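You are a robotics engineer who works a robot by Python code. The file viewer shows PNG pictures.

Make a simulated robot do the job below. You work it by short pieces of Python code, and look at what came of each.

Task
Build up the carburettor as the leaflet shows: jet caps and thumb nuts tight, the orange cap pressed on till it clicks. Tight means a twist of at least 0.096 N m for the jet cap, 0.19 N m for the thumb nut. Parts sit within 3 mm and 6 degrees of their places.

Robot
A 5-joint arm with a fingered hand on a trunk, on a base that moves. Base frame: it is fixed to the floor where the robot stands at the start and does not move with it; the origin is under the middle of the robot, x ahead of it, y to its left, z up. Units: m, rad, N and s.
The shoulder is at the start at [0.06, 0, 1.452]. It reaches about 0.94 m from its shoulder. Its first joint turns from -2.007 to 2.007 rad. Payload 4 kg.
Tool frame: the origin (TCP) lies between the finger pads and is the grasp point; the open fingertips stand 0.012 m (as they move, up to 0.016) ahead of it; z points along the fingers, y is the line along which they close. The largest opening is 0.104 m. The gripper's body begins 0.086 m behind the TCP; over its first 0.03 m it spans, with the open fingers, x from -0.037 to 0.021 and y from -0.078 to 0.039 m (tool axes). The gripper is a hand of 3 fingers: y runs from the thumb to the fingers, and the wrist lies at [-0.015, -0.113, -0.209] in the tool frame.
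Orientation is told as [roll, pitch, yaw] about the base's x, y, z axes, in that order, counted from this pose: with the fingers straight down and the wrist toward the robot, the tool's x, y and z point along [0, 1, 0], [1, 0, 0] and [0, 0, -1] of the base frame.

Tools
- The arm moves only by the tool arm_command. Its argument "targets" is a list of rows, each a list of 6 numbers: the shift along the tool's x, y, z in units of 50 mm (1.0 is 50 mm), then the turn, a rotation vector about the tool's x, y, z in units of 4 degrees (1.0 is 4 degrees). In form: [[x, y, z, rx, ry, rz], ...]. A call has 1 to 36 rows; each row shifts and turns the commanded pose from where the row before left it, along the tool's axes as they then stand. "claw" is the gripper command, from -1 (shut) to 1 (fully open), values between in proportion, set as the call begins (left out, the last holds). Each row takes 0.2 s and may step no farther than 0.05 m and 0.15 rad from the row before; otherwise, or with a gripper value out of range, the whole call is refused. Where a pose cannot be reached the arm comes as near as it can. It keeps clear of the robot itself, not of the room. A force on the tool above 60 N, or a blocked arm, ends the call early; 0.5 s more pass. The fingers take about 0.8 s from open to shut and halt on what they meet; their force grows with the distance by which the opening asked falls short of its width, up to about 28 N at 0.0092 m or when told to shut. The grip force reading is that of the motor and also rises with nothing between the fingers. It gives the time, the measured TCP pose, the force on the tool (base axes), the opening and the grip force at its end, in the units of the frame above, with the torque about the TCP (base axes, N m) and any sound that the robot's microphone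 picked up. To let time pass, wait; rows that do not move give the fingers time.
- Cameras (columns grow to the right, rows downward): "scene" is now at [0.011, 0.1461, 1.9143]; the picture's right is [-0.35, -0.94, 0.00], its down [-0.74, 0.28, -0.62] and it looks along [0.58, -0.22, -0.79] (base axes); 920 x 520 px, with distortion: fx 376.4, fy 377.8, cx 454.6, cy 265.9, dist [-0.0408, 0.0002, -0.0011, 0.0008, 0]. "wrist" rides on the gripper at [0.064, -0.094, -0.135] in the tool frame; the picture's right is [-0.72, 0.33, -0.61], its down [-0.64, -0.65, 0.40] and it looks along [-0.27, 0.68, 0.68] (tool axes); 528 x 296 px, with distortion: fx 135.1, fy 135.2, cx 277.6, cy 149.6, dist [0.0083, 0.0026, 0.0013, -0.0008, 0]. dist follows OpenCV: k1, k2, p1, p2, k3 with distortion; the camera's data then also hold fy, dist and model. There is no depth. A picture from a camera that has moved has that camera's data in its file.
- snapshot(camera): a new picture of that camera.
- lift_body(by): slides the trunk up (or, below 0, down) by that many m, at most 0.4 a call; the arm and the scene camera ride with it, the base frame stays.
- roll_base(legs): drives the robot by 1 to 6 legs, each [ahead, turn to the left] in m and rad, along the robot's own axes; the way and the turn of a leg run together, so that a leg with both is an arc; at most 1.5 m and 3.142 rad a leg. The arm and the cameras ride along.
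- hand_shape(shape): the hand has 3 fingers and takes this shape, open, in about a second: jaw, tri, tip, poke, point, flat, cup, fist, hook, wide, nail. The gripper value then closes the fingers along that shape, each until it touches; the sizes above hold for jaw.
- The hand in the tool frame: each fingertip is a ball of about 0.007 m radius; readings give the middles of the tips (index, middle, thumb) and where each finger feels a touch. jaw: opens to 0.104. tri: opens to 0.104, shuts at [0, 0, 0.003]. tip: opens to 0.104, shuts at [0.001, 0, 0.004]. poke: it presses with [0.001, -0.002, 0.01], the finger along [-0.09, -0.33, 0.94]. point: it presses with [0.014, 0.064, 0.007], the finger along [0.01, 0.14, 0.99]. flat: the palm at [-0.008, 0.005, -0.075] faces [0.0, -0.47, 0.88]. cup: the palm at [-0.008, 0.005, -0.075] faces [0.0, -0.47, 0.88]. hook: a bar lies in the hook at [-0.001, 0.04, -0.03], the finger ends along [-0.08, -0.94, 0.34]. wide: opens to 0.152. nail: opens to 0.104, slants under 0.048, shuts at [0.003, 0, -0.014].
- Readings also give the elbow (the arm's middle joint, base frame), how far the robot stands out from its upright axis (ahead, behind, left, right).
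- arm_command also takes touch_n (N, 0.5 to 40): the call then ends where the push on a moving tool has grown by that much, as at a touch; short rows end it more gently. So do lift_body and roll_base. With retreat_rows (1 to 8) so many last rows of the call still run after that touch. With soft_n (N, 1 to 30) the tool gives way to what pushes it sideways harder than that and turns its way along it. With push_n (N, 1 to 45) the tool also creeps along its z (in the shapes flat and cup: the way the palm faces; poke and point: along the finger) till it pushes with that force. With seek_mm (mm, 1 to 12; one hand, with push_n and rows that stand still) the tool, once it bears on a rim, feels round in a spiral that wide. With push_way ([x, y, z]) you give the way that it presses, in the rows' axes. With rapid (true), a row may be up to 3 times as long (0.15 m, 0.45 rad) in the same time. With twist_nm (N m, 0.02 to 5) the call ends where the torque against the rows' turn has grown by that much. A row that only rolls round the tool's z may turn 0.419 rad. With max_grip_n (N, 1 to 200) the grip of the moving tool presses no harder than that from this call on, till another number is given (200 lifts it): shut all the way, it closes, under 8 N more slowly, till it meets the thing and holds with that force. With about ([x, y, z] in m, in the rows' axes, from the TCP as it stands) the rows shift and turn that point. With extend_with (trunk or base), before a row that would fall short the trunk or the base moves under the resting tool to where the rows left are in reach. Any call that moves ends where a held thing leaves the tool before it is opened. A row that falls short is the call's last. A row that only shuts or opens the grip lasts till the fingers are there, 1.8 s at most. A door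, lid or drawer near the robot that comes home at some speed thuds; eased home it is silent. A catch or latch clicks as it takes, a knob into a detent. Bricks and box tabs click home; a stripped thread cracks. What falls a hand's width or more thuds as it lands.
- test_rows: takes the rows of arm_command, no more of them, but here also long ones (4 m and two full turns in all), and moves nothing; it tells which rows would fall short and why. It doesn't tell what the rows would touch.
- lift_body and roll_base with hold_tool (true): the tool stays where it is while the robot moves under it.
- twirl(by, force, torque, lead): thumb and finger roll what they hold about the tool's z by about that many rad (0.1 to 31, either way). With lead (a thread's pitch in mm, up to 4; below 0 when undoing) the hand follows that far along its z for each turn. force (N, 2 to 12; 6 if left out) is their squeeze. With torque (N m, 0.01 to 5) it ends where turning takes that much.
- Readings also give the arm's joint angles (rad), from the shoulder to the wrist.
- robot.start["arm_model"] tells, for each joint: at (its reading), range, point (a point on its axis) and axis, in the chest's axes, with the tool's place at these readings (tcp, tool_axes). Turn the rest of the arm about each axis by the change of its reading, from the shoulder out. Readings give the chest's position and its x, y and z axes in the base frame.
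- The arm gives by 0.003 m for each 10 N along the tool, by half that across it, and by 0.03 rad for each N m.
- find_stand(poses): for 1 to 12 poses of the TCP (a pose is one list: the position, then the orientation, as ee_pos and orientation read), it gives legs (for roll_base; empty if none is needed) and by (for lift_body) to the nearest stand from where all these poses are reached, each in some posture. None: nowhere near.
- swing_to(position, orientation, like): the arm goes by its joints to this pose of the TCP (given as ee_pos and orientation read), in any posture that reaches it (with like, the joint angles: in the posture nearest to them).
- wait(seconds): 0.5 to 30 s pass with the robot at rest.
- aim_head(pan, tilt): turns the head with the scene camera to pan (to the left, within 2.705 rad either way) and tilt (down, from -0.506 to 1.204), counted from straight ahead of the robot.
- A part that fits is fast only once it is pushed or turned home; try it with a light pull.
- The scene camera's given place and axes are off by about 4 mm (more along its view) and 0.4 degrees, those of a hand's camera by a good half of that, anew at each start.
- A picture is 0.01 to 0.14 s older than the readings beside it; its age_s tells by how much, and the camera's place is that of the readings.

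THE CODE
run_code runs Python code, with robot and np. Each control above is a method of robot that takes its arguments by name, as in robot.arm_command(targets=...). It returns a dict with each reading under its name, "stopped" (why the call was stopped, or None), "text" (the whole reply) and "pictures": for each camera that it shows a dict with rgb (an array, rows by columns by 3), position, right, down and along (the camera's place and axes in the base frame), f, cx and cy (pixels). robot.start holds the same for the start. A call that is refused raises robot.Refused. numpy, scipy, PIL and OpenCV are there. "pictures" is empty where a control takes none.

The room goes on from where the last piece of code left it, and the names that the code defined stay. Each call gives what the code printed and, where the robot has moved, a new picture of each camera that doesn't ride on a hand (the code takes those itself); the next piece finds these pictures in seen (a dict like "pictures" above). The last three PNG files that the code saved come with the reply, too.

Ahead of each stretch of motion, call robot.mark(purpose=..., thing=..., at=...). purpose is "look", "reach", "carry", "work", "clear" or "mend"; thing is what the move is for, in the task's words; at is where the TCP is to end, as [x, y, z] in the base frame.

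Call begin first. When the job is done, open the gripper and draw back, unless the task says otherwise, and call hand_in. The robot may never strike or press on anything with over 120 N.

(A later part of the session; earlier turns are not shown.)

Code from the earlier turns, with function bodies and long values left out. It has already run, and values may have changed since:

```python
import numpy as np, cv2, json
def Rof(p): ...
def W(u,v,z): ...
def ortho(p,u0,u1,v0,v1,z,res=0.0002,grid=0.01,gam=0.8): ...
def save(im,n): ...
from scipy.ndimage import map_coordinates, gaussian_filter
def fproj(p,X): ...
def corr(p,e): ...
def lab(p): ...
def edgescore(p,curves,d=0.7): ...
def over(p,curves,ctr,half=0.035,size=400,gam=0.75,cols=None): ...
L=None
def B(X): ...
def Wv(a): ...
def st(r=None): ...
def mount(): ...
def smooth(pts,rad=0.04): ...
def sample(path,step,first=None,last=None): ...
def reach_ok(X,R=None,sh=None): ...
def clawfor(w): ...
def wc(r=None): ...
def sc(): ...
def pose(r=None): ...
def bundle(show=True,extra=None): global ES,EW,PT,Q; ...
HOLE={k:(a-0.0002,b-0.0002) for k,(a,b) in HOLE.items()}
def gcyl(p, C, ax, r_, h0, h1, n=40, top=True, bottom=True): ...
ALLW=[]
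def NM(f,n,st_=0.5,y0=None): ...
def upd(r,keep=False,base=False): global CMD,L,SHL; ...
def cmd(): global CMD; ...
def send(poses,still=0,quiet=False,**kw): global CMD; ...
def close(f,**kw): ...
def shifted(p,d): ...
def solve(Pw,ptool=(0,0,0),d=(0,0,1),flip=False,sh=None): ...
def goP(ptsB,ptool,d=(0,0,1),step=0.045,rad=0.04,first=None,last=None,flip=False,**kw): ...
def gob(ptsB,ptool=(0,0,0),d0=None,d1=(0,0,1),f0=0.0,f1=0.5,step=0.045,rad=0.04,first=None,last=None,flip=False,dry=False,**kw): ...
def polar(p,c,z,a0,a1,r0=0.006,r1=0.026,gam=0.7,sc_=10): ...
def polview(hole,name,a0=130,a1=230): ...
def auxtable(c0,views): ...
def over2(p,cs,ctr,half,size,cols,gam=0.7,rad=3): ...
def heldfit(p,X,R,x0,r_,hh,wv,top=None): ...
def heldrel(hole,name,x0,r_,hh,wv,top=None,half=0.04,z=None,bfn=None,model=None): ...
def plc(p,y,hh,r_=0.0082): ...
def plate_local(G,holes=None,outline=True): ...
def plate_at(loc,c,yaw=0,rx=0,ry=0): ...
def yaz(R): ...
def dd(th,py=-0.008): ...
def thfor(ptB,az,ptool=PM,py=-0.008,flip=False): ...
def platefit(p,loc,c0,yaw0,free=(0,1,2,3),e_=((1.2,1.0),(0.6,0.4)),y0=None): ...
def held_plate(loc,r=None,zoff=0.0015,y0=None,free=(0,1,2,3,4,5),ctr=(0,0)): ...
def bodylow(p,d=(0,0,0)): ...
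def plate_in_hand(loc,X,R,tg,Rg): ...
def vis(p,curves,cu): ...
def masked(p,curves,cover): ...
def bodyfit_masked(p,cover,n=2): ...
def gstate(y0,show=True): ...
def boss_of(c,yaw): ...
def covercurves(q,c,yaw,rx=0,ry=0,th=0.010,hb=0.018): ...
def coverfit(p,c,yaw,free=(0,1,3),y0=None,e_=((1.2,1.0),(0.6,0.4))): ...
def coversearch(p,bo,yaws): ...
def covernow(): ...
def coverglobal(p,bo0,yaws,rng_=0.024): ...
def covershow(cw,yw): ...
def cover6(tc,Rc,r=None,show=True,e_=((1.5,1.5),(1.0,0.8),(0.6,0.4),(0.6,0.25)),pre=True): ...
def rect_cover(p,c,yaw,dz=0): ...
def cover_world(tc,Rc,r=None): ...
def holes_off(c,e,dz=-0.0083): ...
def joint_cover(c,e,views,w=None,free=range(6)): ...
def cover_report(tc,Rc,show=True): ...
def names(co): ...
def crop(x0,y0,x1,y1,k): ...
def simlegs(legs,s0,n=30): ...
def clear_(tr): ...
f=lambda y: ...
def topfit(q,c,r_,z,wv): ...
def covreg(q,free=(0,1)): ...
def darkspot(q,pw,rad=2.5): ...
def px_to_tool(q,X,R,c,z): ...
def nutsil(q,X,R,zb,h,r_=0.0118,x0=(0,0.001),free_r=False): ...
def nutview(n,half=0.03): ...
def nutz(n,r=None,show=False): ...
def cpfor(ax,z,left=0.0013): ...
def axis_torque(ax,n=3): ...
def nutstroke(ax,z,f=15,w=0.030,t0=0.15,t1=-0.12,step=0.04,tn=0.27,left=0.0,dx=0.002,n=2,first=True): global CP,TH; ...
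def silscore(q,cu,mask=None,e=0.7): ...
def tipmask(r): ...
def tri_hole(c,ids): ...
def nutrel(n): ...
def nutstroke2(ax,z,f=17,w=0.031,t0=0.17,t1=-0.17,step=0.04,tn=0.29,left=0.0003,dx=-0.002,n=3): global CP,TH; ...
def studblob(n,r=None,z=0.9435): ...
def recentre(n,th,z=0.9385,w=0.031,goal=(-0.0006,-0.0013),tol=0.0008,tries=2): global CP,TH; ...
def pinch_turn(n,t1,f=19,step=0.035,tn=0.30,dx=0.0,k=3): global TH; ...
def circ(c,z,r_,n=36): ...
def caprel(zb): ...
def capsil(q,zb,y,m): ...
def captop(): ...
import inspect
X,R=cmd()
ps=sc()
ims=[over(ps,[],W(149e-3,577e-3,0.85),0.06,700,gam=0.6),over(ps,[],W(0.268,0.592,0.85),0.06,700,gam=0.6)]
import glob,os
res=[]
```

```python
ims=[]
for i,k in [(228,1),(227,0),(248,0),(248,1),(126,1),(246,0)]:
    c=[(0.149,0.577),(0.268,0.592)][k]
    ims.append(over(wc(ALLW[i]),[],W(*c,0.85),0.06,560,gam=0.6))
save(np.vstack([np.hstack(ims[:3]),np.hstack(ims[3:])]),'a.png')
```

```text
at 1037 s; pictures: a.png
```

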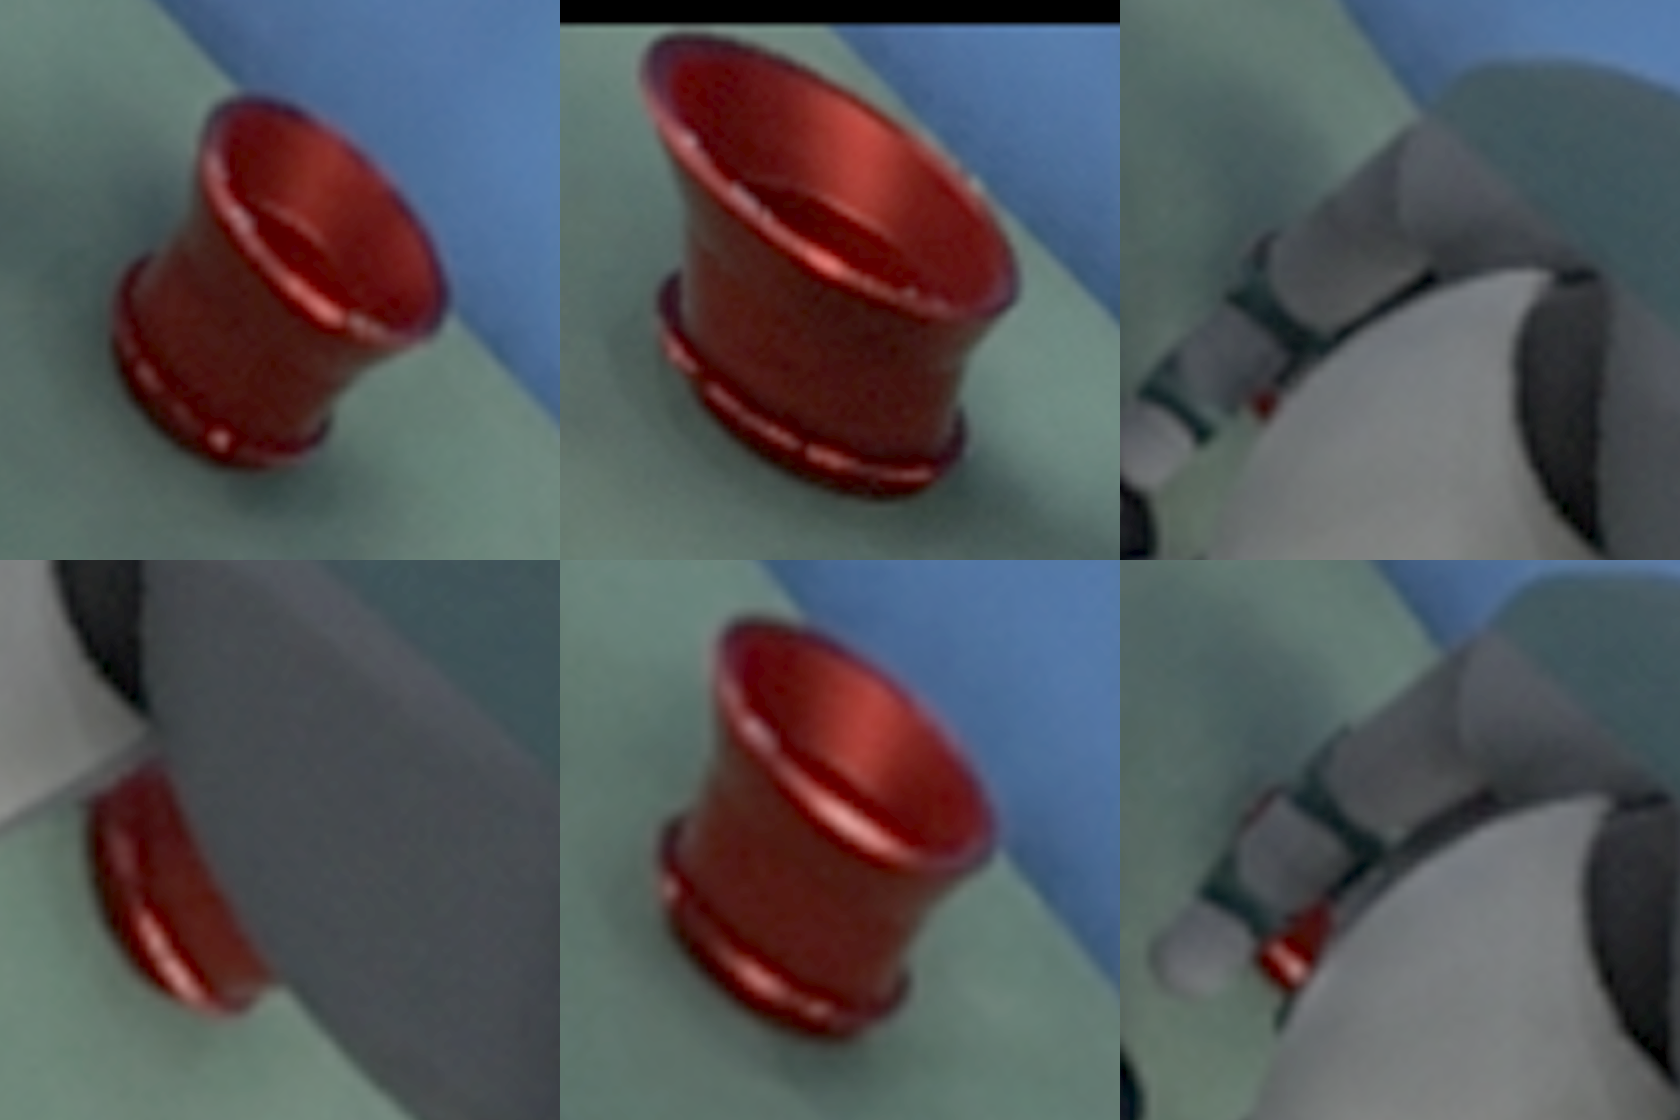

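```python
def tprof(g):
    r0,h0,r1,h1,r2,h2,r3,H=g
    return [(r0,0),(r0,h0),(r1,h0),(r1,h1),(r2,h1),(r2,h2),((r2+r3)/2-0.5,(h2+H-2)/2),(r3,H-2),(r3-0.5,H)]
def tmask(p,C,ax,g,box,ss=4,off=(0,0)):
    x0,y0,x1,y1=box;m=np.zeros(((y1-y0)*ss,(x1-x0)*ss),np.uint8)
    e1=np.cross(ax,[1,0,0]);e1/=np.linalg.norm(e1);e2=np.cross(ax,e1);a=np.linspace(0,2*np.pi,40,endpoint=False);cs=np.outer(np.cos(a),e1)+np.outer(np.sin(a),e2)
    rings=[((fproj(p,C+ax*z*1e-3+r_*1e-3*cs)+off-[x0,y0]+0.5)*ss-0.5) for r_,z in tprof(g)]
    for A_,B_ in zip(rings[:-1],rings[1:]):
        h=cv2.convexHull(np.vstack([A_,B_]).astype(np.float32))[:,0];cv2.fillConvexPoly(m,np.round(h*16).astype(np.int32),255,cv2.LINE_AA,4)
    m=cv2.erode(m,np.array([[0,1,0],[1,1,1],[0,1,0]],np.uint8))
    return cv2.resize(m.astype(np.float32)/255,(x1-x0,y1-y0),interpolation=cv2.INTER_AREA)
def redmap(p,box):
    x0,y0,x1,y1=box;im=p['rgb'][y0:y1,x0:x1].astype(np.float32)
    # green channel is the sharpest cue: the table is green, the trumpet nearly free of it
    g=im[...,1];red=im[...,0]-im[...,1]
    m=(red>8).astype(np.uint8);out=cv2.dilate(m,np.ones((5,5),np.uint8))==0
    bg=cv2.GaussianBlur(g*out,(0,0),2.5)/(cv2.GaussianBlur(out.astype(np.float32),(0,0),2.5)+1e-6)
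    a=np.clip((bg-g)/np.maximum(bg-12,10),0,1);a=np.maximum(a,np.clip((red-5)/40,0,1));a[out]=0;a[cv2.erode(m,np.ones((3,3),np.uint8))>0]=1
    return a
def tbox(p,c,half=0.06):
    P=W(*c,0.85);q=fproj(p,P);h=half*p['f']/((P-p['position'])@np.array(p['along']));H_,W_=p['rgb'].shape[:2]
    return (max(0,int(q[0]-h)),max(0,int(q[1]-h)),min(W_,int(q[0]+h)),min(H_,int(q[1]+h)))
TC=[(0.149,0.577),(0.268,0.592)]
vw=[(wc(ALLW[228]),1),(wc(ALLW[227]),0),(wc(ALLW[227]),1),(wc(ALLW[126]),1),(wc(ALLW[124]),1),(ps,0),(ps,1)]
bx=[tbox(p,TC[k]) for p,k in vw];rm=[redmap(p,b) for (p,k),b in zip(vw,bx)]
from scipy.optimize import least_squares
g0=np.array([24,5,27,9,24,35,30,52.])
def resid(y):
    g=y[:8];out=[]
    for j,((p,k),b,m) in enumerate(zip(vw,bx,rm)):
        C=W(TC[k][0]+y[8+2*k]*1e-3,TC[k][1]+y[9+2*k]*1e-3,0.822)
        out.append((cv2.GaussianBlur(tmask(p,C,np.array([0,0,1.]),g,b,off=y[12+2*j:14+2*j]),(0,0),0.5)-m).ravel())
    return np.r_[np.concatenate(out),y[12:]*1.0,(y[:8]-g0)*0.03]
def jac(f,y,h=0.25):
    return np.stack([(f(y+h*e)-f(y-h*e))/(2*h) for e in np.eye(len(y))],1)
y=np.r_[g0,np.zeros(4+2*len(vw))]
for it in range(12):
    r_=resid(y);J=jac(resid,y);y=y-np.clip(np.linalg.solve(J.T@J+0.05*np.eye(len(y)),J.T@r_),-2,2)
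print(np.round(y,1),(resid(y)**2).sum())
TG=y[:8].copy();TP=[np.array(TC[k])+y[8+2*k:10+2*k]*1e-3 for k in (0,1)];print(TP)
def tcurves(C,ax,g,n=30):
    e1=np.cross(ax,[1,0,0]);e1/=np.linalg.norm(e1);e2=np.cross(ax,e1);a=np.linspace(0,2*np.pi,n,endpoint=False);cs=np.outer(np.cos(a),e1)+np.outer(np.sin(a),e2)
    return [C+ax*z*1e-3+r_*1e-3*cs for r_,z in [tprof(g)[i] for i in (0,2,3,7)]]
ims=[over(p,tcurves(W(*TP[k],0.822),np.array([0,0,1.]),TG),W(*TC[k],0.85),0.06,560,gam=0.6,cols=[(255,255,0),(0,255,255),(255,0,255),(255,255,255)]) for p,k in vw[:6]]
save(np.vstack([np.hstack(ims[:3]),np.hstack(ims[3:])]),'a.png')
```

```text
[24.6  8.7 27.8 11.4 22.8 32.8 28.7 52.6  4.5 -6.5  2.2 -7.1 -0.4  0.4  0.4 -0.  -0.1 -0.1 -0.5 -0.1 -0.1  0.1 -0.4  0.9 -0.5  0.8] 60.146426670603006
[array([0.1535, 0.5705]), array([0.2702, 0.5849])]
at 1037 s; pictures: a.png
```

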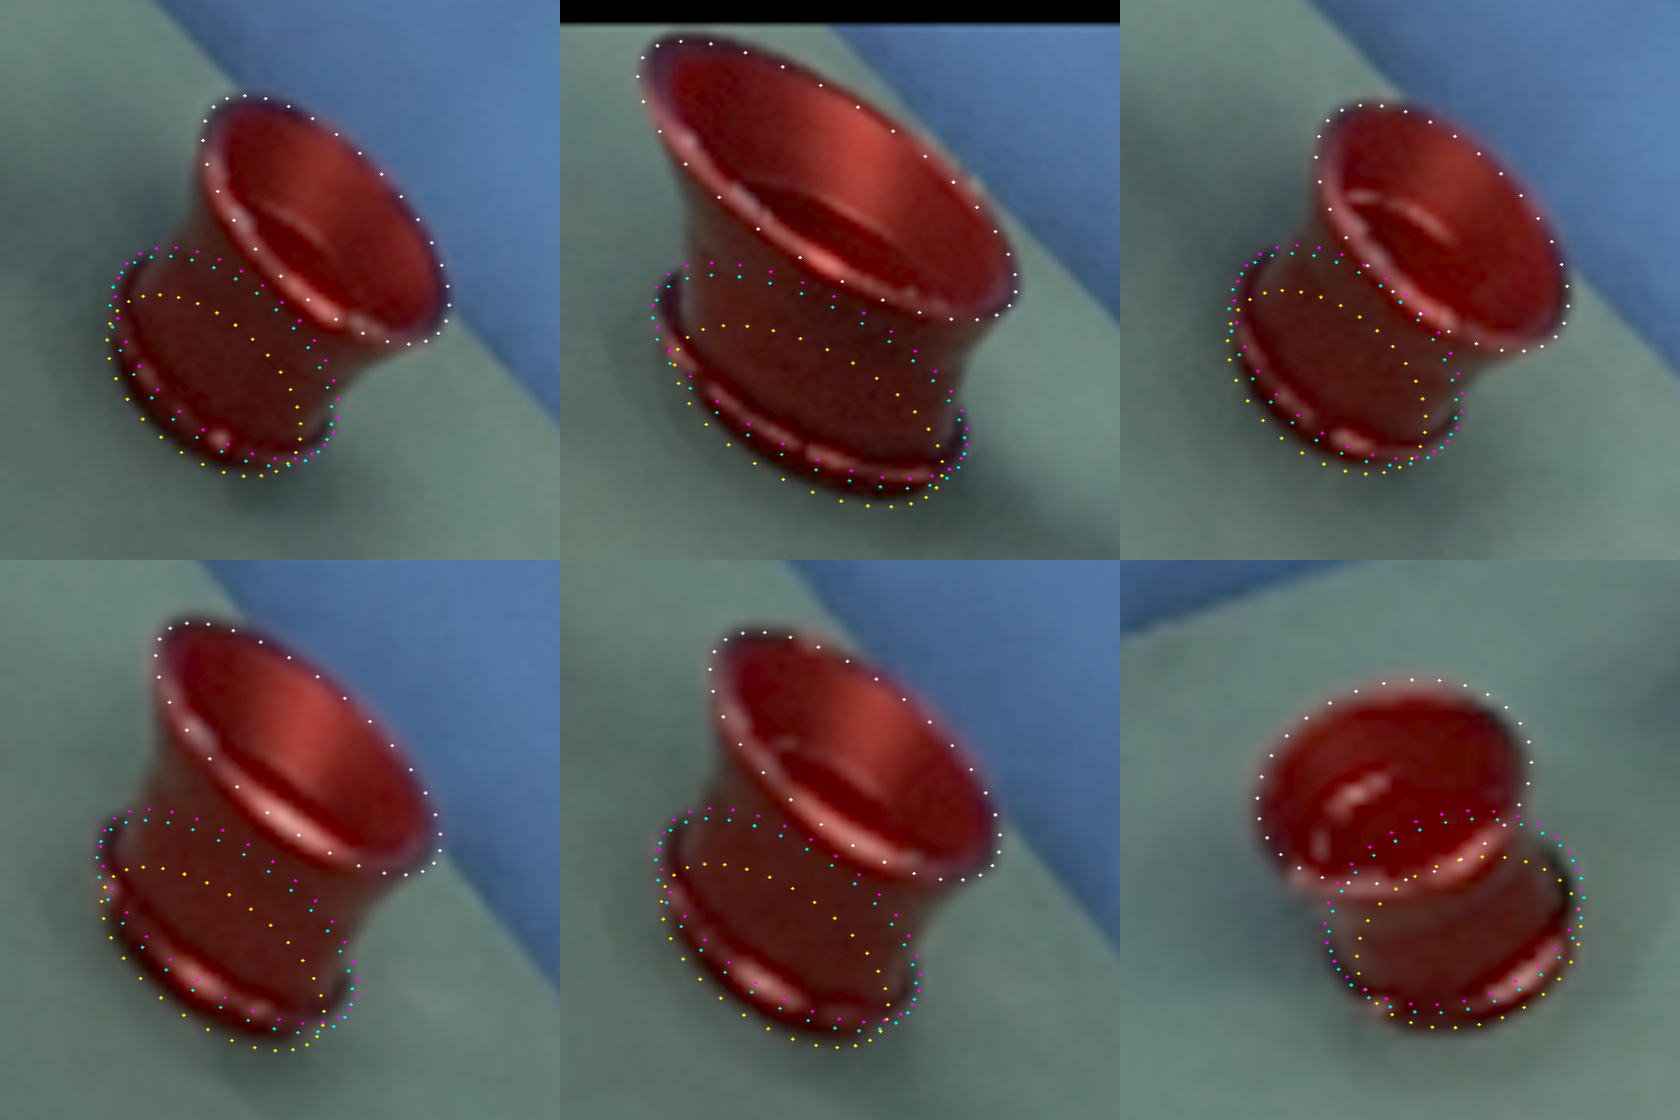

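```python
im=ortho(ps,0.05,0.45,0.48,0.72,0.822,res=0.0003,grid=0.02,gam=0.7);save(im,'a.png')
for i,r in enumerate(ALLW):
    if r.get('shape') in('jaw','tri') and r['grip_force']>8 and 0.03<r['gripper_width']<0.06: print(i,r['shape'],r['time'],r['gripper_width'],r['grip_force'],r['fingertips'],r.get('touch'),r['orientation'])
```

```text
0 jaw 84.5 0.0404 13.4 [[0.0063, 0.0283, 0.0039], [-0.0115, 0.0267, 0.0044], [0.0, -0.0281, 0.0034]] [[0.0059, 0.0239, 0.0041], [-0.0095, 0.0221, 0.0041], [0.001, -0.0231, 0.0022]] [0.001, -0.003, 0.109]
2 jaw 86.6 0.0388 25.7 [[0.0066, 0.0276, 0.0041], [-0.0112, 0.0261, 0.0036], [-0.0004, -0.0269, 0.0035]] [[0.006, 0.0241, 0.0044], [-0.0098, 0.0219, 0.0041], [-0.0005, -0.0227, 0.0026]] [0.002, -0.004, 0.089]
3 jaw 88.5 0.0374 26.2 [[0.0066, 0.0276, 0.0041], [-0.0112, 0.0261, 0.0036], [-0.0004, -0.0269, 0.0035]] [[0.0061, 0.024, 0.0035], [-0.0084, 0.0217, 0.0047], [0.0003, -0.0231, 0.003]] [-0.001, 0.006, 0.04]
4 jaw 89.8 0.0374 25.8 [[0.0071, 0.0285, 0.0048], [-0.0112, 0.0261, 0.0036], [-0.0004, -0.0269, 0.0035]] [[0.0056, 0.0236, 0.0037], [-0.0089, 0.0222, 0.0044], [0.0012, -0.0229, 0.0026]] [-0.001, 0.006, 0.04]
5 jaw 91.1 0.0369 25.7 [[0.0071, 0.0285, 0.0048], [-0.0113, 0.0265, 0.0034], [0.0012, -0.0263, 0.0033]] [[0.0064, 0.0239, 0.0046], [-0.0089, 0.022, 0.0039], [0.0014, -0.0232, 0.0029]] [-0.001, 0.004, 0.041]
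6 jaw 93.0 0.0369 25.7 [[0.0058, 0.0274, 0.004], [-0.0107, 0.0258, 0.0034], [-0.0017, -0.0269, 0.0031]] [[0.006, 0.0246, 0.0047], [-0.0101, 0.0219, 0.0043], [-0.0012, -0.0236, 0.0027]] [0.003, 0.006, 0.044]
7 jaw 94.3 0.0365 25.8 [[0.0074, 0.0279, 0.0038], [-0.0107, 0.0258, 0.0034], [-0.0004, -0.0273, 0.0028]] [[0.0062, 0.0243, 0.004], [-0.0094, 0.0213, 0.0044], [-0.0003, -0.0225, 0.0024]] [0.002, 0.004, 0.044]
8 jaw 95.2 0.0365 25.9 [[0.0074, 0.0279, 0.0038], [-0.0107, 0.0258, 0.0034], [-0.0004, -0.0273, 0.0028]] [[0.0059, 0.0243, 0.003], [-0.0086, 0.0228, 0.0042], [0.0016, -0.0239, 0.0033]] [0.001, 0.005, 0.043]
at 1037 s; pictures: a.png
```

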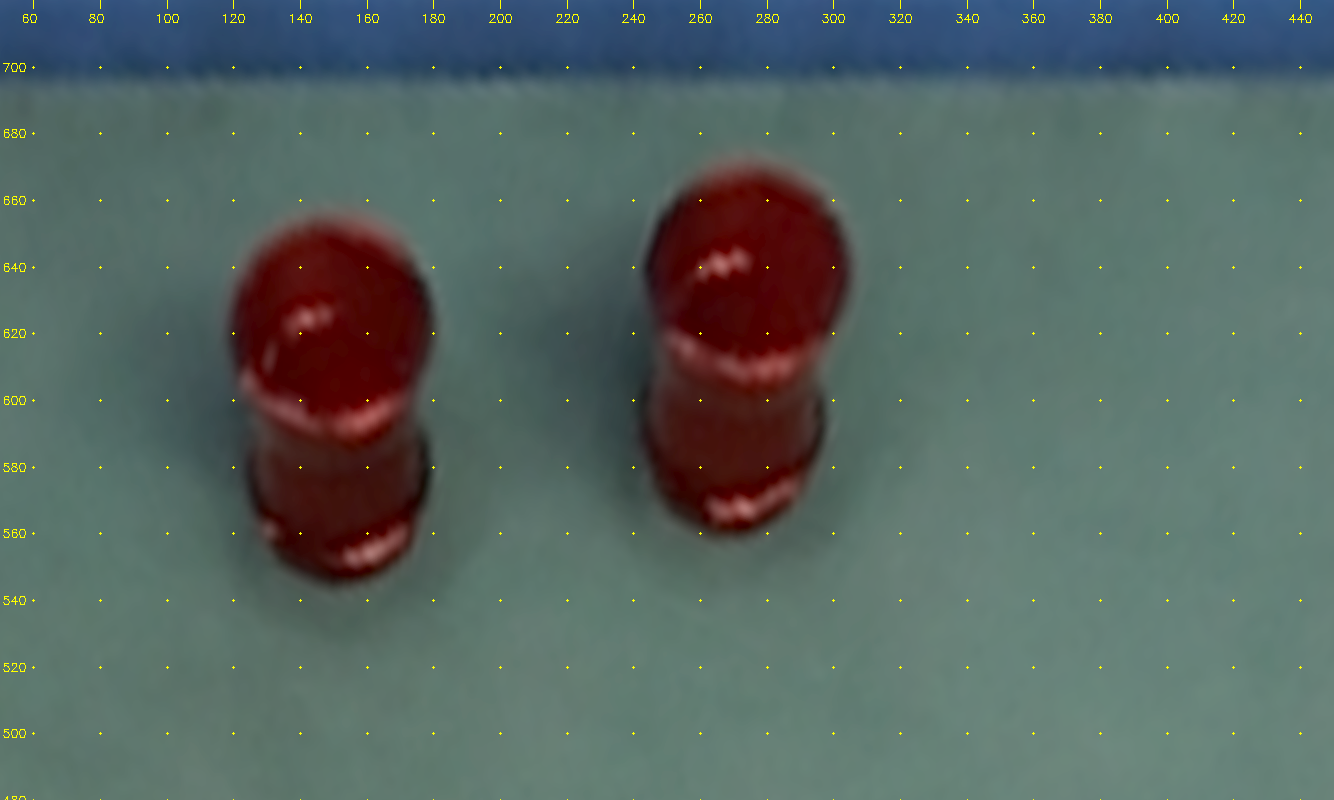

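```python
r=ALLW[2];p=wc(r);X,R=pose(r)
C=X+R@[-0.0015,0,0.034];ax=-R[:,2]
im=over(p,tcurves(C,ax,TG,n=50)+[np.array([X+R@t for t in r['fingertips']])],X+R@[0,0,-0.01],0.07,1000,gam=0.6,cols=[(255,255,0),(0,255,255),(255,0,255),(255,255,255),(0,255,0)])
save(im,'a.png')
print(robot.start.keys())
print(robot.start['arm_model'].keys() if isinstance(robot.start['arm_model'],dict) else '')
```

```text
dict_keys(['stopped', 'text', 'time', 'ee_pos', 'orientation', 'force', 'wrist_torque', 'gripper_width', 'grip_force', 'shape', 'fingertips', 'joint angles', 'elbow', 'trunk travel left (down, up)', 'robot x, y, heading', 'stands out', 'chest position', 'chest axes', 'head pan, tilt', 'pictures', 'arm_model'])
dict_keys(['at', 'range', 'point', 'axis', 'slides', 'tcp', 'tool_axes'])
at 1037 s; pictures: a.png
```

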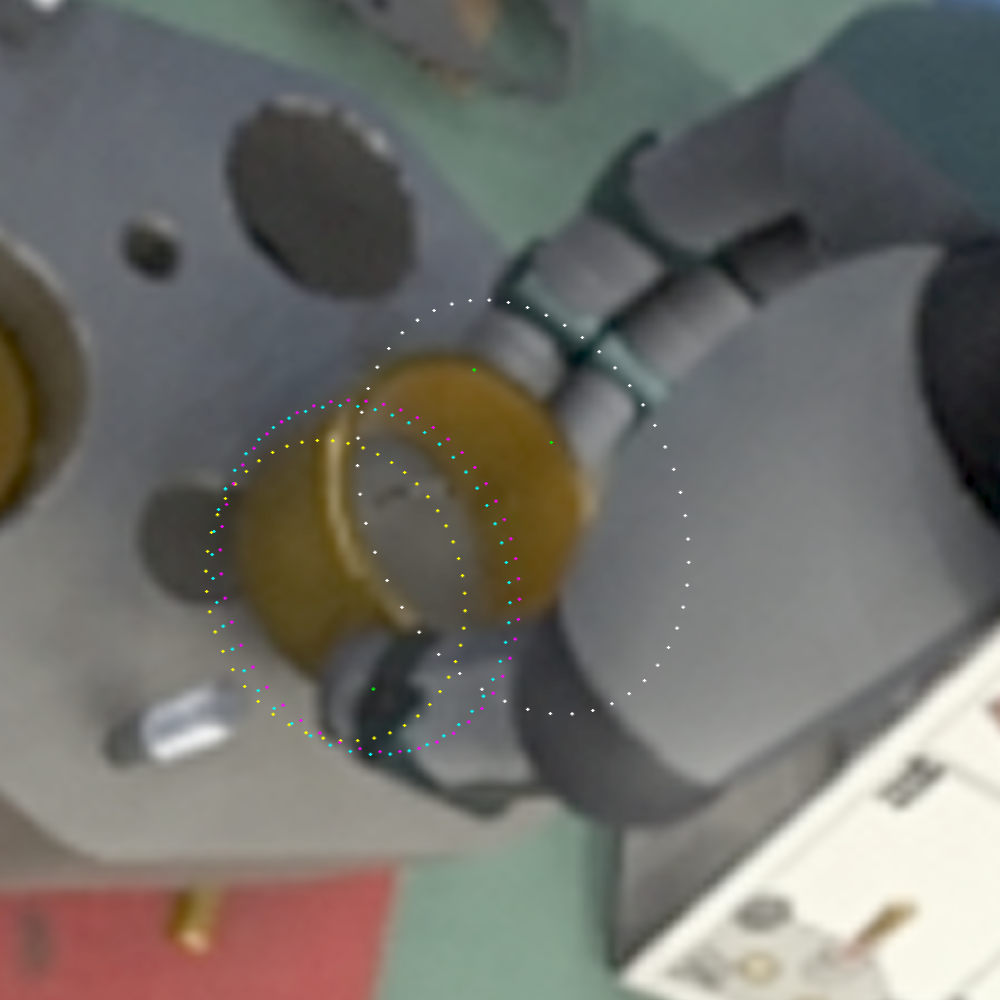

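```python
ctr=X+R@[0,0,-0.01];c=fproj(p,ctr);dist=np.dot(ctr-p['position'],p['along']);hp=0.07*p['f']/dist;sc_=1000/(2*hp)
def toyz(px,x):
    q=(np.array(px)-500)/sc_+c
    s=least_squares(lambda y:fproj(p,X+R@[x,y[0],y[1]])-q,[0.0,-0.01]);return np.round(s.x*1000,1)
for nm,px,x in [('idx DIP',(548,308),0.008),('idx PIP',(655,205),0.009),('mid DIP',(635,372),-0.011),('mid PIP',(735,278),-0.011),('th IP',(400,695),0),('th 2',(490,715),0),('th 3',(620,700),0)]: print(nm,toyz(px,x))
for k in (0,1):
    for z in (0.856,0.90,0.93,1.0): 
        print(k,z,reach_ok(*solve(W(*TP[k],z),(0,0,0),dd(0))))
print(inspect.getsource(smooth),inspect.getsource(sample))
```

```text
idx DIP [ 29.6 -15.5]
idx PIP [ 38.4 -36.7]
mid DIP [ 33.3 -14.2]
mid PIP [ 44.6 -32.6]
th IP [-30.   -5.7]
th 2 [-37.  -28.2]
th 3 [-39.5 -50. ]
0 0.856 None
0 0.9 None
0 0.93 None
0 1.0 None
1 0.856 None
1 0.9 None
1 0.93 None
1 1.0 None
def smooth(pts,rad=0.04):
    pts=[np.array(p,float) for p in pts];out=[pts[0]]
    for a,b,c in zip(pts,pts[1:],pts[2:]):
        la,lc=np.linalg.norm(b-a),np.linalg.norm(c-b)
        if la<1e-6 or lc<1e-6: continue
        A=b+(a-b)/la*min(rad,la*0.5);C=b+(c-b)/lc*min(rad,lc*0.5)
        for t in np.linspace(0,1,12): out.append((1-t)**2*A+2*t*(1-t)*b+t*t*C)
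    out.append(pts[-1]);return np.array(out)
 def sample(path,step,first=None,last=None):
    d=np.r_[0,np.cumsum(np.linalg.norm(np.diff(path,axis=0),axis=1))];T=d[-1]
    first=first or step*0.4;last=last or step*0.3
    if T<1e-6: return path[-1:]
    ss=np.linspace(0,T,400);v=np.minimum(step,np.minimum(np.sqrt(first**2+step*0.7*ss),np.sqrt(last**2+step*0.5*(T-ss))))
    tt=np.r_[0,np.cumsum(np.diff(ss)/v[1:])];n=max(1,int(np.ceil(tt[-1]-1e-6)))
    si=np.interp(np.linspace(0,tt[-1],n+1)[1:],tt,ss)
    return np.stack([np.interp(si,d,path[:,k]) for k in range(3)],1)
at 1037 s; pictures: none, as the robot has not moved
```

```python
robot.mark(purpose='clear',thing='orange cap',at=W(0.612,0.2143,0.995).tolist())
X,R=cmd()
send([(X-np.array([0,0,0.001]),R)],still=1,claw=clawfor(0.05))
robot.mark(purpose='reach',thing='first trumpet',at=W(*TP[1],0.849).tolist())
gob([[0.612,0.2143,1.01],[TP[1][0]+0.03,TP[1][1]-0.03,0.97],[TP[1][0],TP[1][1],0.902]],(0,0,0),d1=dd(0),step=0.045,rad=0.03,first=0.008,last=0.01,still=1,claw=clawfor(0.08))
upd(robot.hand_shape(shape='jaw'),keep=True);st();print(L['fingertips'])
def tfit(p,C,ax=np.array([0,0,1.]),tilt=False):
    "fit by colour edges on rim and collar"
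    def cur(d):
        a=ax+(np.r_[d[2],d[3],0]*0.02 if tilt else 0);a=a/np.linalg.norm(a);c=C+Wv([d[0]*1e-3,d[1]*1e-3,0])-Wv([0,0,0])
        return c,a
    def cu(d):
        c,a=cur(d);return gcyl(p,c,a,0.0283,0.0515,0.0515,bottom=False)+gcyl(p,c,a,0.027,0.007,0.010,top=False)[:1]+gcyl(p,c,a,0.023,0.015,0.032,top=False,bottom=False)
    n=4 if tilt else 2
    d=NM(lambda d:-edgescore(p,cu(d),1.3),n,1.0);d=NM(lambda d:-edgescore(p,cu(d),0.7),n,0.4,d)
    return (*cur(d),cu(d))
p=wc();c,a,cu=tfit(p,W(*TP[1],0.822));print(B(c)*1000)
save(over(p,cu,W(*TP[1],0.86),0.06,900,gam=0.7),'a.png')
```

```text
t=1039.0 tcp=[611.8 213.7 959.9] ori=[0.0, -0.008, -0.31] F=[ 0.8 -0.7 -0.5] T=[0.04, 0.02, 0.0] w=0.049 g=0.1 stop=None 
   rows 2 pose [612.1 213.8 959.4] cmd [612.  214.3 958. ] meanF  tips [[-0.0006, 0.0314, 0.0042], [-0.0092, -0.0044, -0.048], [-0.0005, -0.0326, 0.0031]]
t=1042.8 tcp=[270.7 585.1 901.1] ori=[0.002, -0.006, 0.375] F=[-0.3  0.4  0.2] T=[-0.01, 0.02, -0.01] w=0.0798 g=0.1 stop=None 
   rows 17 pose [270.9 584.3 901.4] cmd [270.2 584.9 902. ] meanF  tips [[0.0005, 0.0464, 0.0039], [-0.009, -0.0041, -0.0464], [0.0008, -0.0483, 0.0029]]
t=1043.7 tcp=[270.7 585.2 901.2] ori=[0.003, -0.007, 0.376] F=[-0.2  0.4  0.3] T=[0.05, 0.03, 0.02] w=0.0958 g=0.0 stop=None 
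[[0.0061, 0.0591, 0.0025], [-0.0109, 0.0533, 0.0052], [-0.0002, -0.0587, 0.002]]
[269.0774 584.48   822.    ]
at 1044 s; pictures: scene, a.png
```

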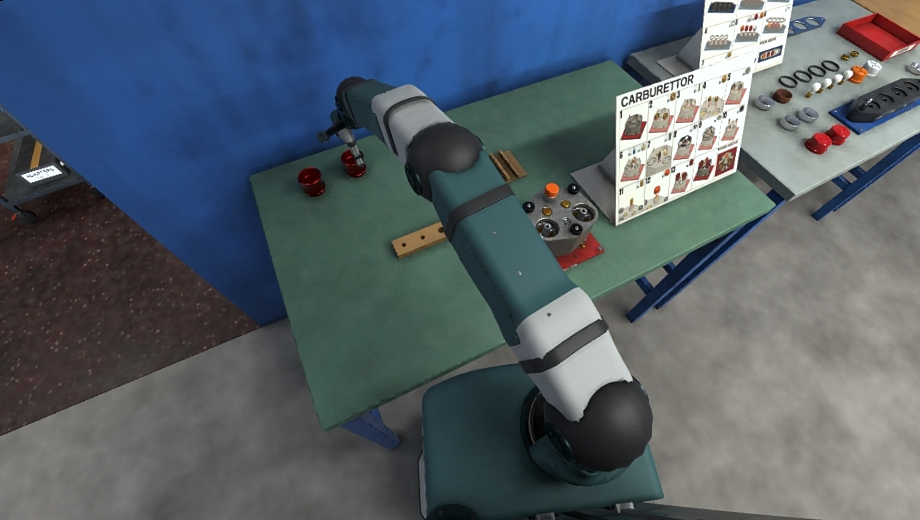

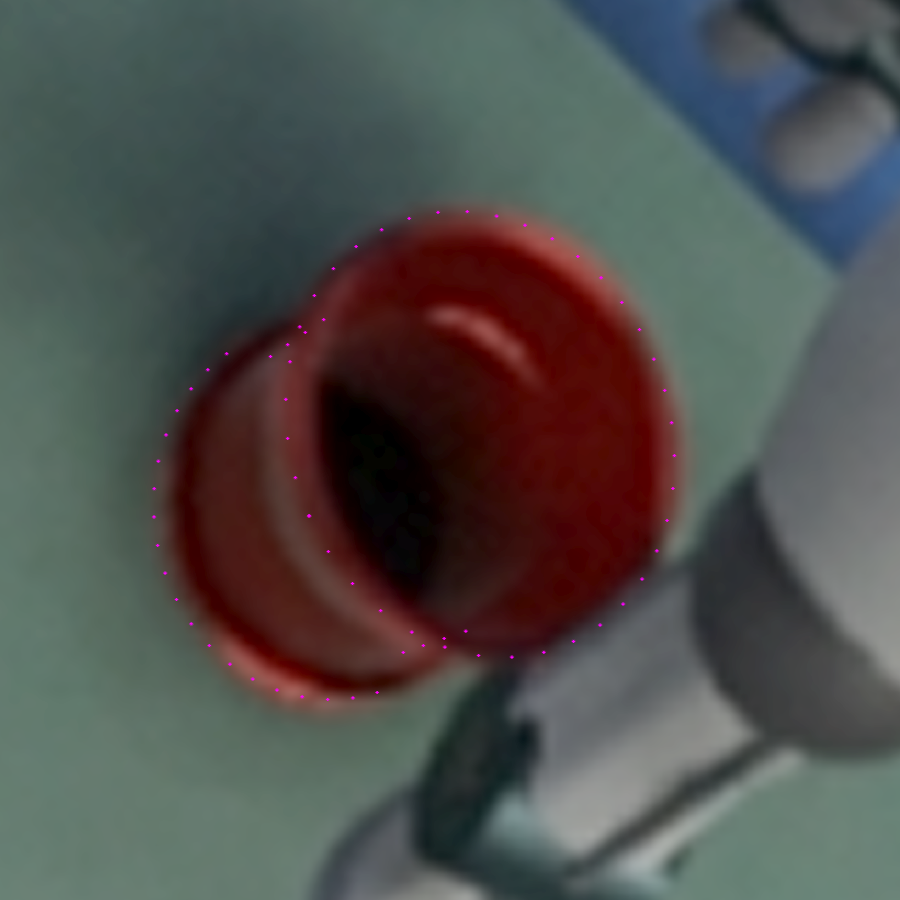

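```python
pT=robot.snapshot(camera='wrist')['pictures']['wrist'];pT=corr(pT,EW)
vw2=[(pT,1),(wc(ALLW[228]),1),(wc(ALLW[227]),0),(wc(ALLW[227]),1),(wc(ALLW[126]),1),(wc(ALLW[124]),1)]
def tcu(p,c,a,g):
    rr,zr,rc,zc,rw=np.array(g)*1e-3
    e=c-p['position'];
    return gcyl(p,c,a,rr,zr,zr,bottom=False,n=48)+gcyl(p,c,a,rc,zc,zc,top=False,n=48)[:1]
def redsc(p,c,a,g,d):
    "outer outline: red inside, table outside"
    rr,zr,rc,zc,rw=np.array(g)*1e-3
    dv=p['position']-c;e1=dv-a*(dv@a);e1/=np.linalg.norm(e1);e2=np.cross(a,e1)
    ring=lambda r_,z,an:c+a*z+r_*(np.outer(np.cos(an),e1)+np.outer(np.sin(an),e2))
    F=p.setdefault('_red',lab(p)[...,1]-0.6*lab(p)[...,0]);S=[]
    for cu,sg in ((ring(rr,zr,np.linspace(1.2,2*np.pi-1.2,40)),1),(ring(rc,zc,np.linspace(-1.6,1.6,30)),1)):
        q=fproj(p,cu);t=np.gradient(q,axis=0);t/=np.linalg.norm(t,axis=1)[:,None];nn=np.c_[t[:,1],-t[:,0]]
        cc=fproj(p,c+a*(zr if len(cu)==40 else zc));nn*=np.sign(((q-cc)*nn).sum(1))[:,None]
        A_=q-d*nn;B_=q+d*nn;S.append(np.maximum(0,map_coordinates(F,[A_[:,1],A_[:,0]],order=1)-map_coordinates(F,[B_[:,1],B_[:,0]],order=1)))
    return np.concatenate(S).mean()
up=np.array([0,0,1.])
def vfit(p,c0,g,a=up):
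    f=lambda d,e:-redsc(p,c0+np.r_[d*1e-3,0],a,g,e)
    d=NM(lambda d:f(d,1.3),2,1.0);d=NM(lambda d:f(d,0.7),2,0.4,d);return c0+np.r_[d*1e-3,0],-f(d,0.7)
g=np.array([28.5,51,27,8,23.]);cs=[W(*TP[k],0.822) for p,k in vw2]
for it in range(3):
    cs=[vfit(p,c,g)[0] for (p,k),c in zip(vw2,cs)]
    def f(y): 
        gg=g+np.r_[y[:4],0]
        return -sum(redsc(p,c+np.r_[y[4:6]*1e-3*(j==0),0],up,gg,0.7)*(3 if j==0 else 1) for j,((p,k),c) in enumerate(zip(vw2,cs)))
    y=NM(f,6,0.6);g=g+np.r_[y[:4],0];print(np.round(g,1),[np.round(B(c)[:2]*1000,1) for c in cs])
TGG=g.copy();cs=[vfit(p,c,g)[0] for (p,k),c in zip(vw2,cs)]
ims=[over(p,tcu(p,c,up,g),c+up*0.03,0.05,560,gam=0.6) for (p,k),c in zip(vw2,cs)]
save(np.vstack([np.hstack(ims[:3]),np.hstack(ims[3:])]),'a.png')
def intool(P,r=None):
    w_=(r or L)['w'];tm,Rm=mount();R=Rof(w_)@Rm.T;X=np.array(w_['position'])-R@tm;return R.T@(P-X)
t=intool(cs[0]+up*0.023);Xc2,Rc2=cmd();print(np.round(t*1000,1),B(Xc2+Rc2@t)*1000)
```

```text
[28.6 51.1 27.6  7.7 23. ] [array([269.9, 584.8]), array([270.1, 584.3]), array([152.1, 572.5]), array([269.8, 585.6]), array([269.4, 584.3]), array([269.9, 584.9])]
[28.6 51.  27.8  7.9 23. ] [array([269.9, 585.3]), array([270.2, 584.5]), array([152.1, 572.7]), array([269.8, 586. ]), array([269.3, 584.7]), array([269.8, 585.2])]
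[28.6 51.  27.8  7.9 23. ] [array([269.9, 585.3]), array([270.2, 584.6]), array([152.1, 572.8]), array([269.8, 586.1]), array([269.3, 584.9]), array([269.7, 585.2])]
[ 0.9  1.4 56.9] [269.0352 586.684  845.144 ]
at 1046 s; pictures: a.png
```

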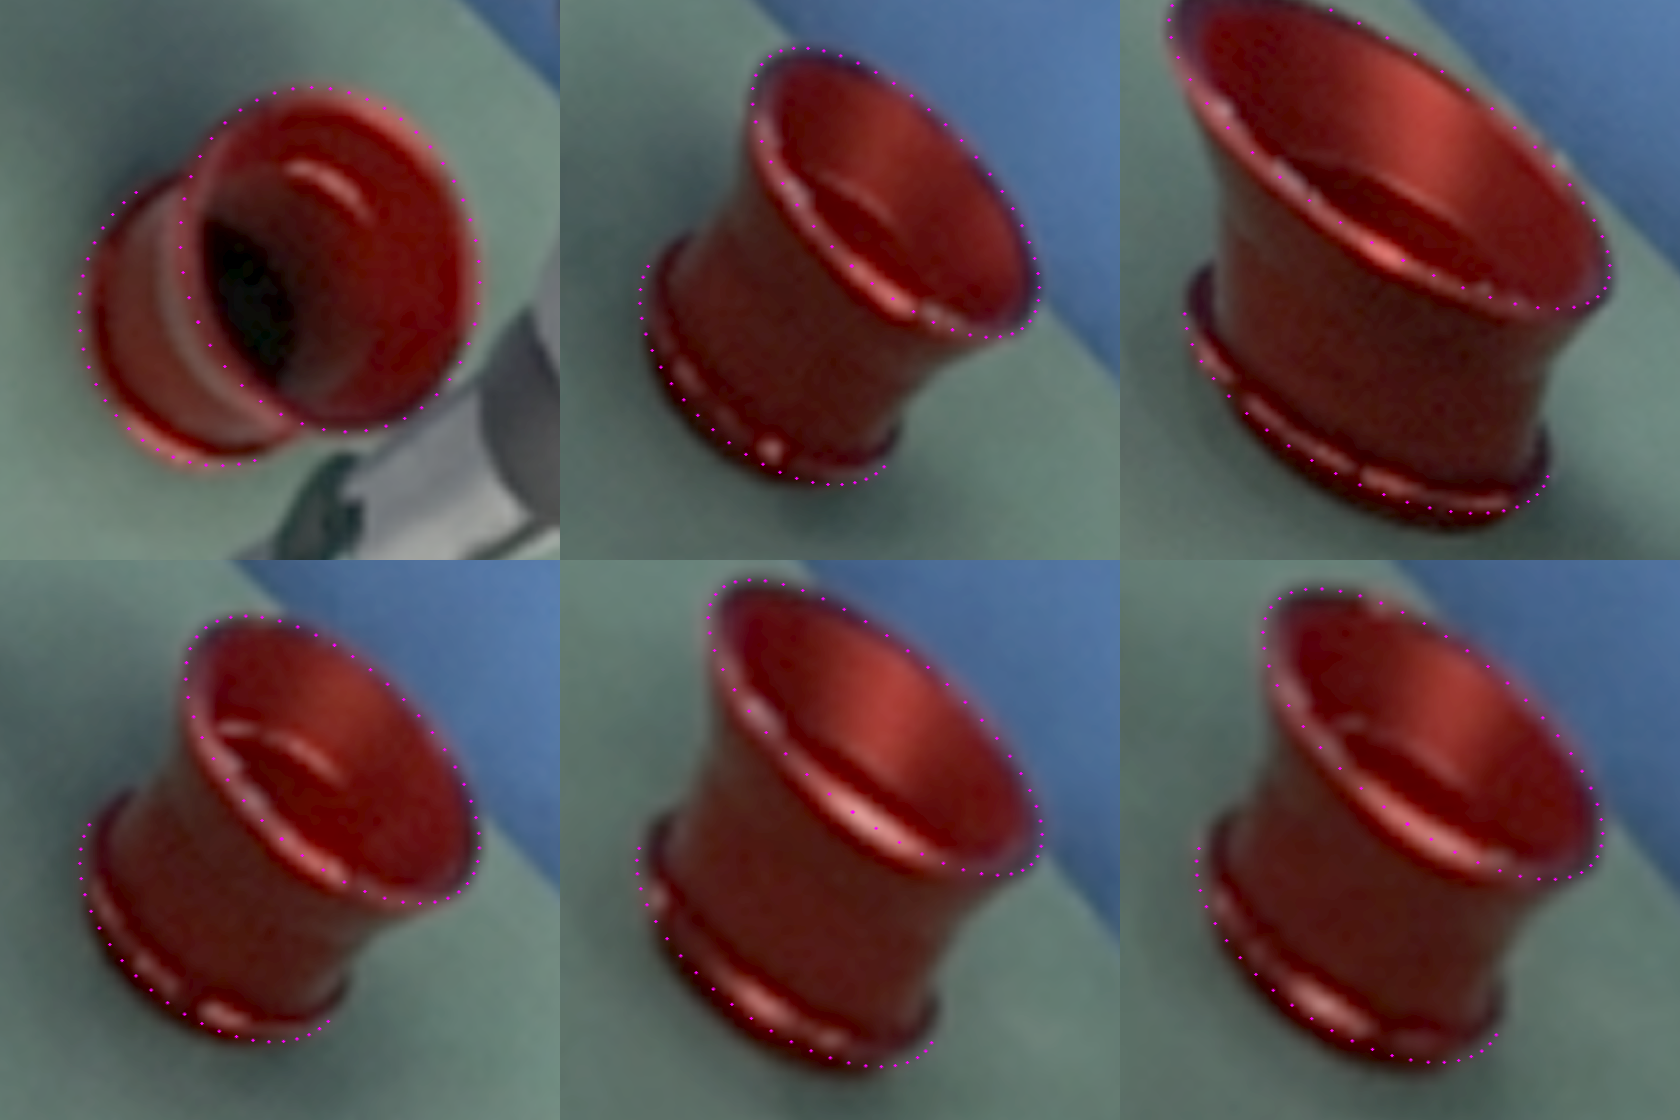

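```python
JP=np.array([-0.0022,-0.0005,0])
on=B(Xc2+Rc2@t)
goP([[on[0],on[1],0.89],[on[0],on[1],0.849]],JP,dd(0),step=0.015,first=0.006,last=0.005,rad=0.005,claw=clawfor(0.074),max_grip_n=18)
p=wc();c,s=vfit(p,W(*TP[1],0.822),TGG);print('seen in tool',np.round(intool(c+up*0.023)*1000,1))
i1=over(p,tcu(p,c,up,TGG),c+up*0.03,0.06,800,gam=0.6)
close(18)
p=wc();c,s=vfit(p,c,TGG);print('seen in tool',np.round(intool(c+up*0.023)*1000,1))
save(np.hstack([i1,over(p,tcu(p,c,up,TGG),c+up*0.03,0.06,800,gam=0.6)]),'a.png')
```

```text
t=1049.0 tcp=[267.5 585.7 849.5] ori=[0.001, -0.006, 0.383] F=[-0.4  0.  -0.1] T=[0.02, 0.01, 0.0] w=0.0759 g=0.1 stop=None 
   rows 5 pose [267.5 586.5 849.1] cmd [266.8 587.  849. ] meanF  tips [[0.0055, 0.044, 0.0039], [-0.0112, 0.0437, 0.0038], [-0.0003, -0.045, 0.0029]]
seen in tool [-1.8 -1.8  3.6]
t=1051.2 tcp=[267.5 585.5 849.4] ori=[0.001, -0.006, 0.383] F=[-0.1  0.5 -0.5] T=[0.0, -0.04, 0.03] w=0.0384 g=17.8 stop=None {'touch': [[0.0051, 0.0199, 0.0037], [-0.0088, 0.0185, 0.0049], [0.0008, -0.026, 0.0032]]}
   rows 1 pose [267.4 586.3 849. ] cmd [266.8 587.  849. ] meanF [ 0.  -0.1 -0. ] tips [[0.0059, 0.0242, 0.0033], [-0.0114, 0.0241, 0.0034], [0.0002, -0.0311, 0.0028]]
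seen in tool [-1.8 -2.3  3.5]
at 1051 s; pictures: scene, a.png
```

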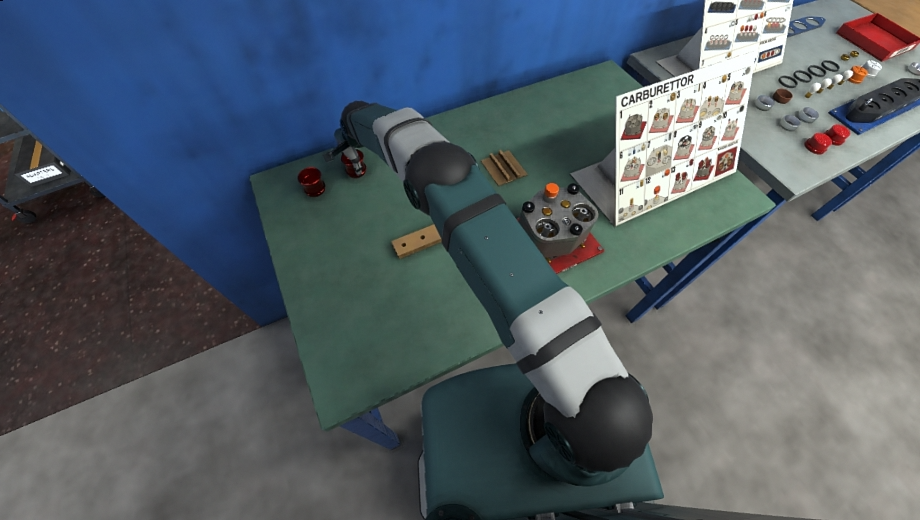

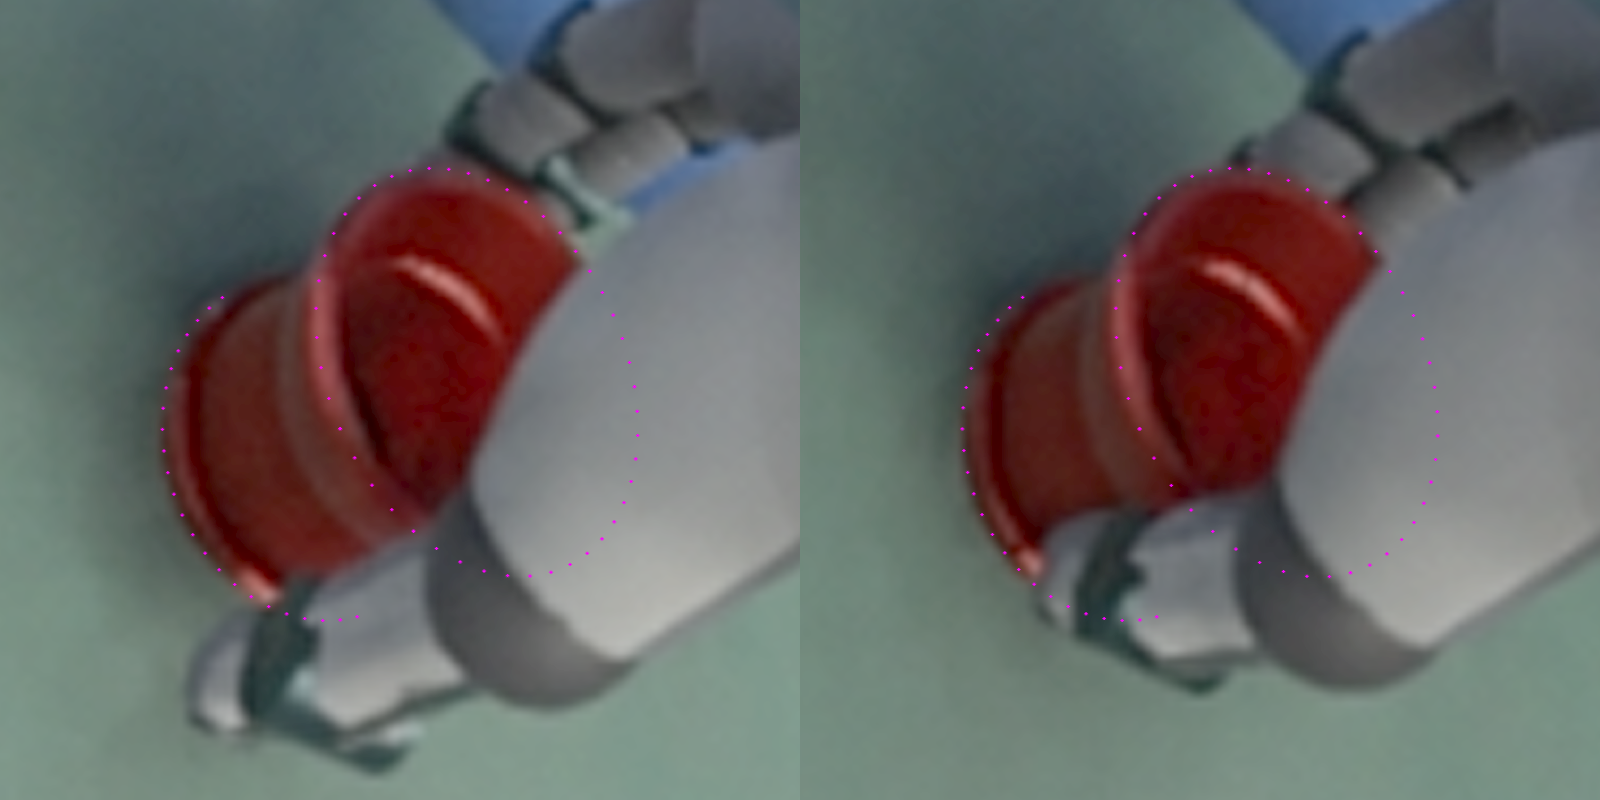

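```python
def c3(t):
    t=np.array(t)[:,:2];A_=2*(t[1:]-t[0]);b_=(t[1:]**2).sum(1)-(t[0]**2).sum();c=np.linalg.solve(A_,b_);return c,np.linalg.norm(t[0]-c)
print(c3(L['touch']))
TREF=dict(L);cref=intool(c);aref=intool(c+up*0.1)-cref
print(cref,aref)
FP=np.array([-0.0008,-0.0022,0.0272])
bR=np.array(HOLE['barR'][:2])+[0.0004,0.0005];bL=np.array(HOLE['barL'][:2])+[0.0004,0.0005];print(bR,bL)
robot.mark(purpose='carry',thing='first trumpet',at=W(*bR,0.949).tolist())
X,R=cmd();s0=B(X+R@FP)
goP([[s0[0],s0[1],0.90],[0.45,0.38,0.99],[bR[0],bR[1],0.99],[bR[0],bR[1],0.938]],FP,dd(0),step=0.04,rad=0.025,first=0.006,last=0.005,still=2)
p=wc();d=covreg(p);q=shifted(p,d);print('cover reg',d)
tm,Rm=mount();Rw=Rof(L['w'])@Rm.T;Xw=np.array(L['w']['position'])-Rw@tm
cH,s=vfit(p,Xw+Rw@cref,TGG,a=Rw@aref/0.1);print('in tool',np.round(intool(cH)*1000,1),'ref',np.round(cref*1000,1))
print('foot rel cover',np.round(B(cH)*1000-np.r_[d[:2],0],1), c3(L['touch']))
save(over(p,tcu(p,cH,Rw@aref/0.1,TGG)+[circ(bR+d[:2]*1e-3,0.9286,0.0248),circ(bL+d[:2]*1e-3,0.9286,0.0248)],cH,0.075,1100,gam=0.7),'a.png')
```

```text
(array([ 0.0004, -0.0028]), np.float64(0.023196063535531924))
[-0.0018 -0.0025  0.0265] [ 0.      0.0007 -0.1   ]
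[0.6571 0.1513] [0.5651 0.1512]
t=1056.1 tcp=[658.6 152.7 964.8] ori=[-0.004, -0.012, -0.464] F=[ 0.  -0.2 -1.2] T=[0.01, 0.0, -0.01] w=0.0366 g=17.7 stop=None {'touch': [[0.0053, 0.0201, 0.0045], [-0.0096, 0.0194, 0.0042], [-0.0004, -0.0273, 0.0028]]}
   rows 23 pose [658.  153.1 965.2] cmd [657.9 153.3 965.2] meanF [-0.2  0.  -0.8] tips [[0.0059, 0.0242, 0.0033], [-0.0112, 0.0227, 0.0043], [0.0002, -0.0311, 0.0028]]
cover reg [-0.4414 -0.8168  0.    ]
in tool [-1.5 -2.6 26.5] ref [-1.8 -2.5 26.5]
foot rel cover [657.4 151.5 939.1] (array([-0.0011, -0.0032]), np.float64(0.024133026295380743))
at 1056 s; pictures: scene, a.png
```

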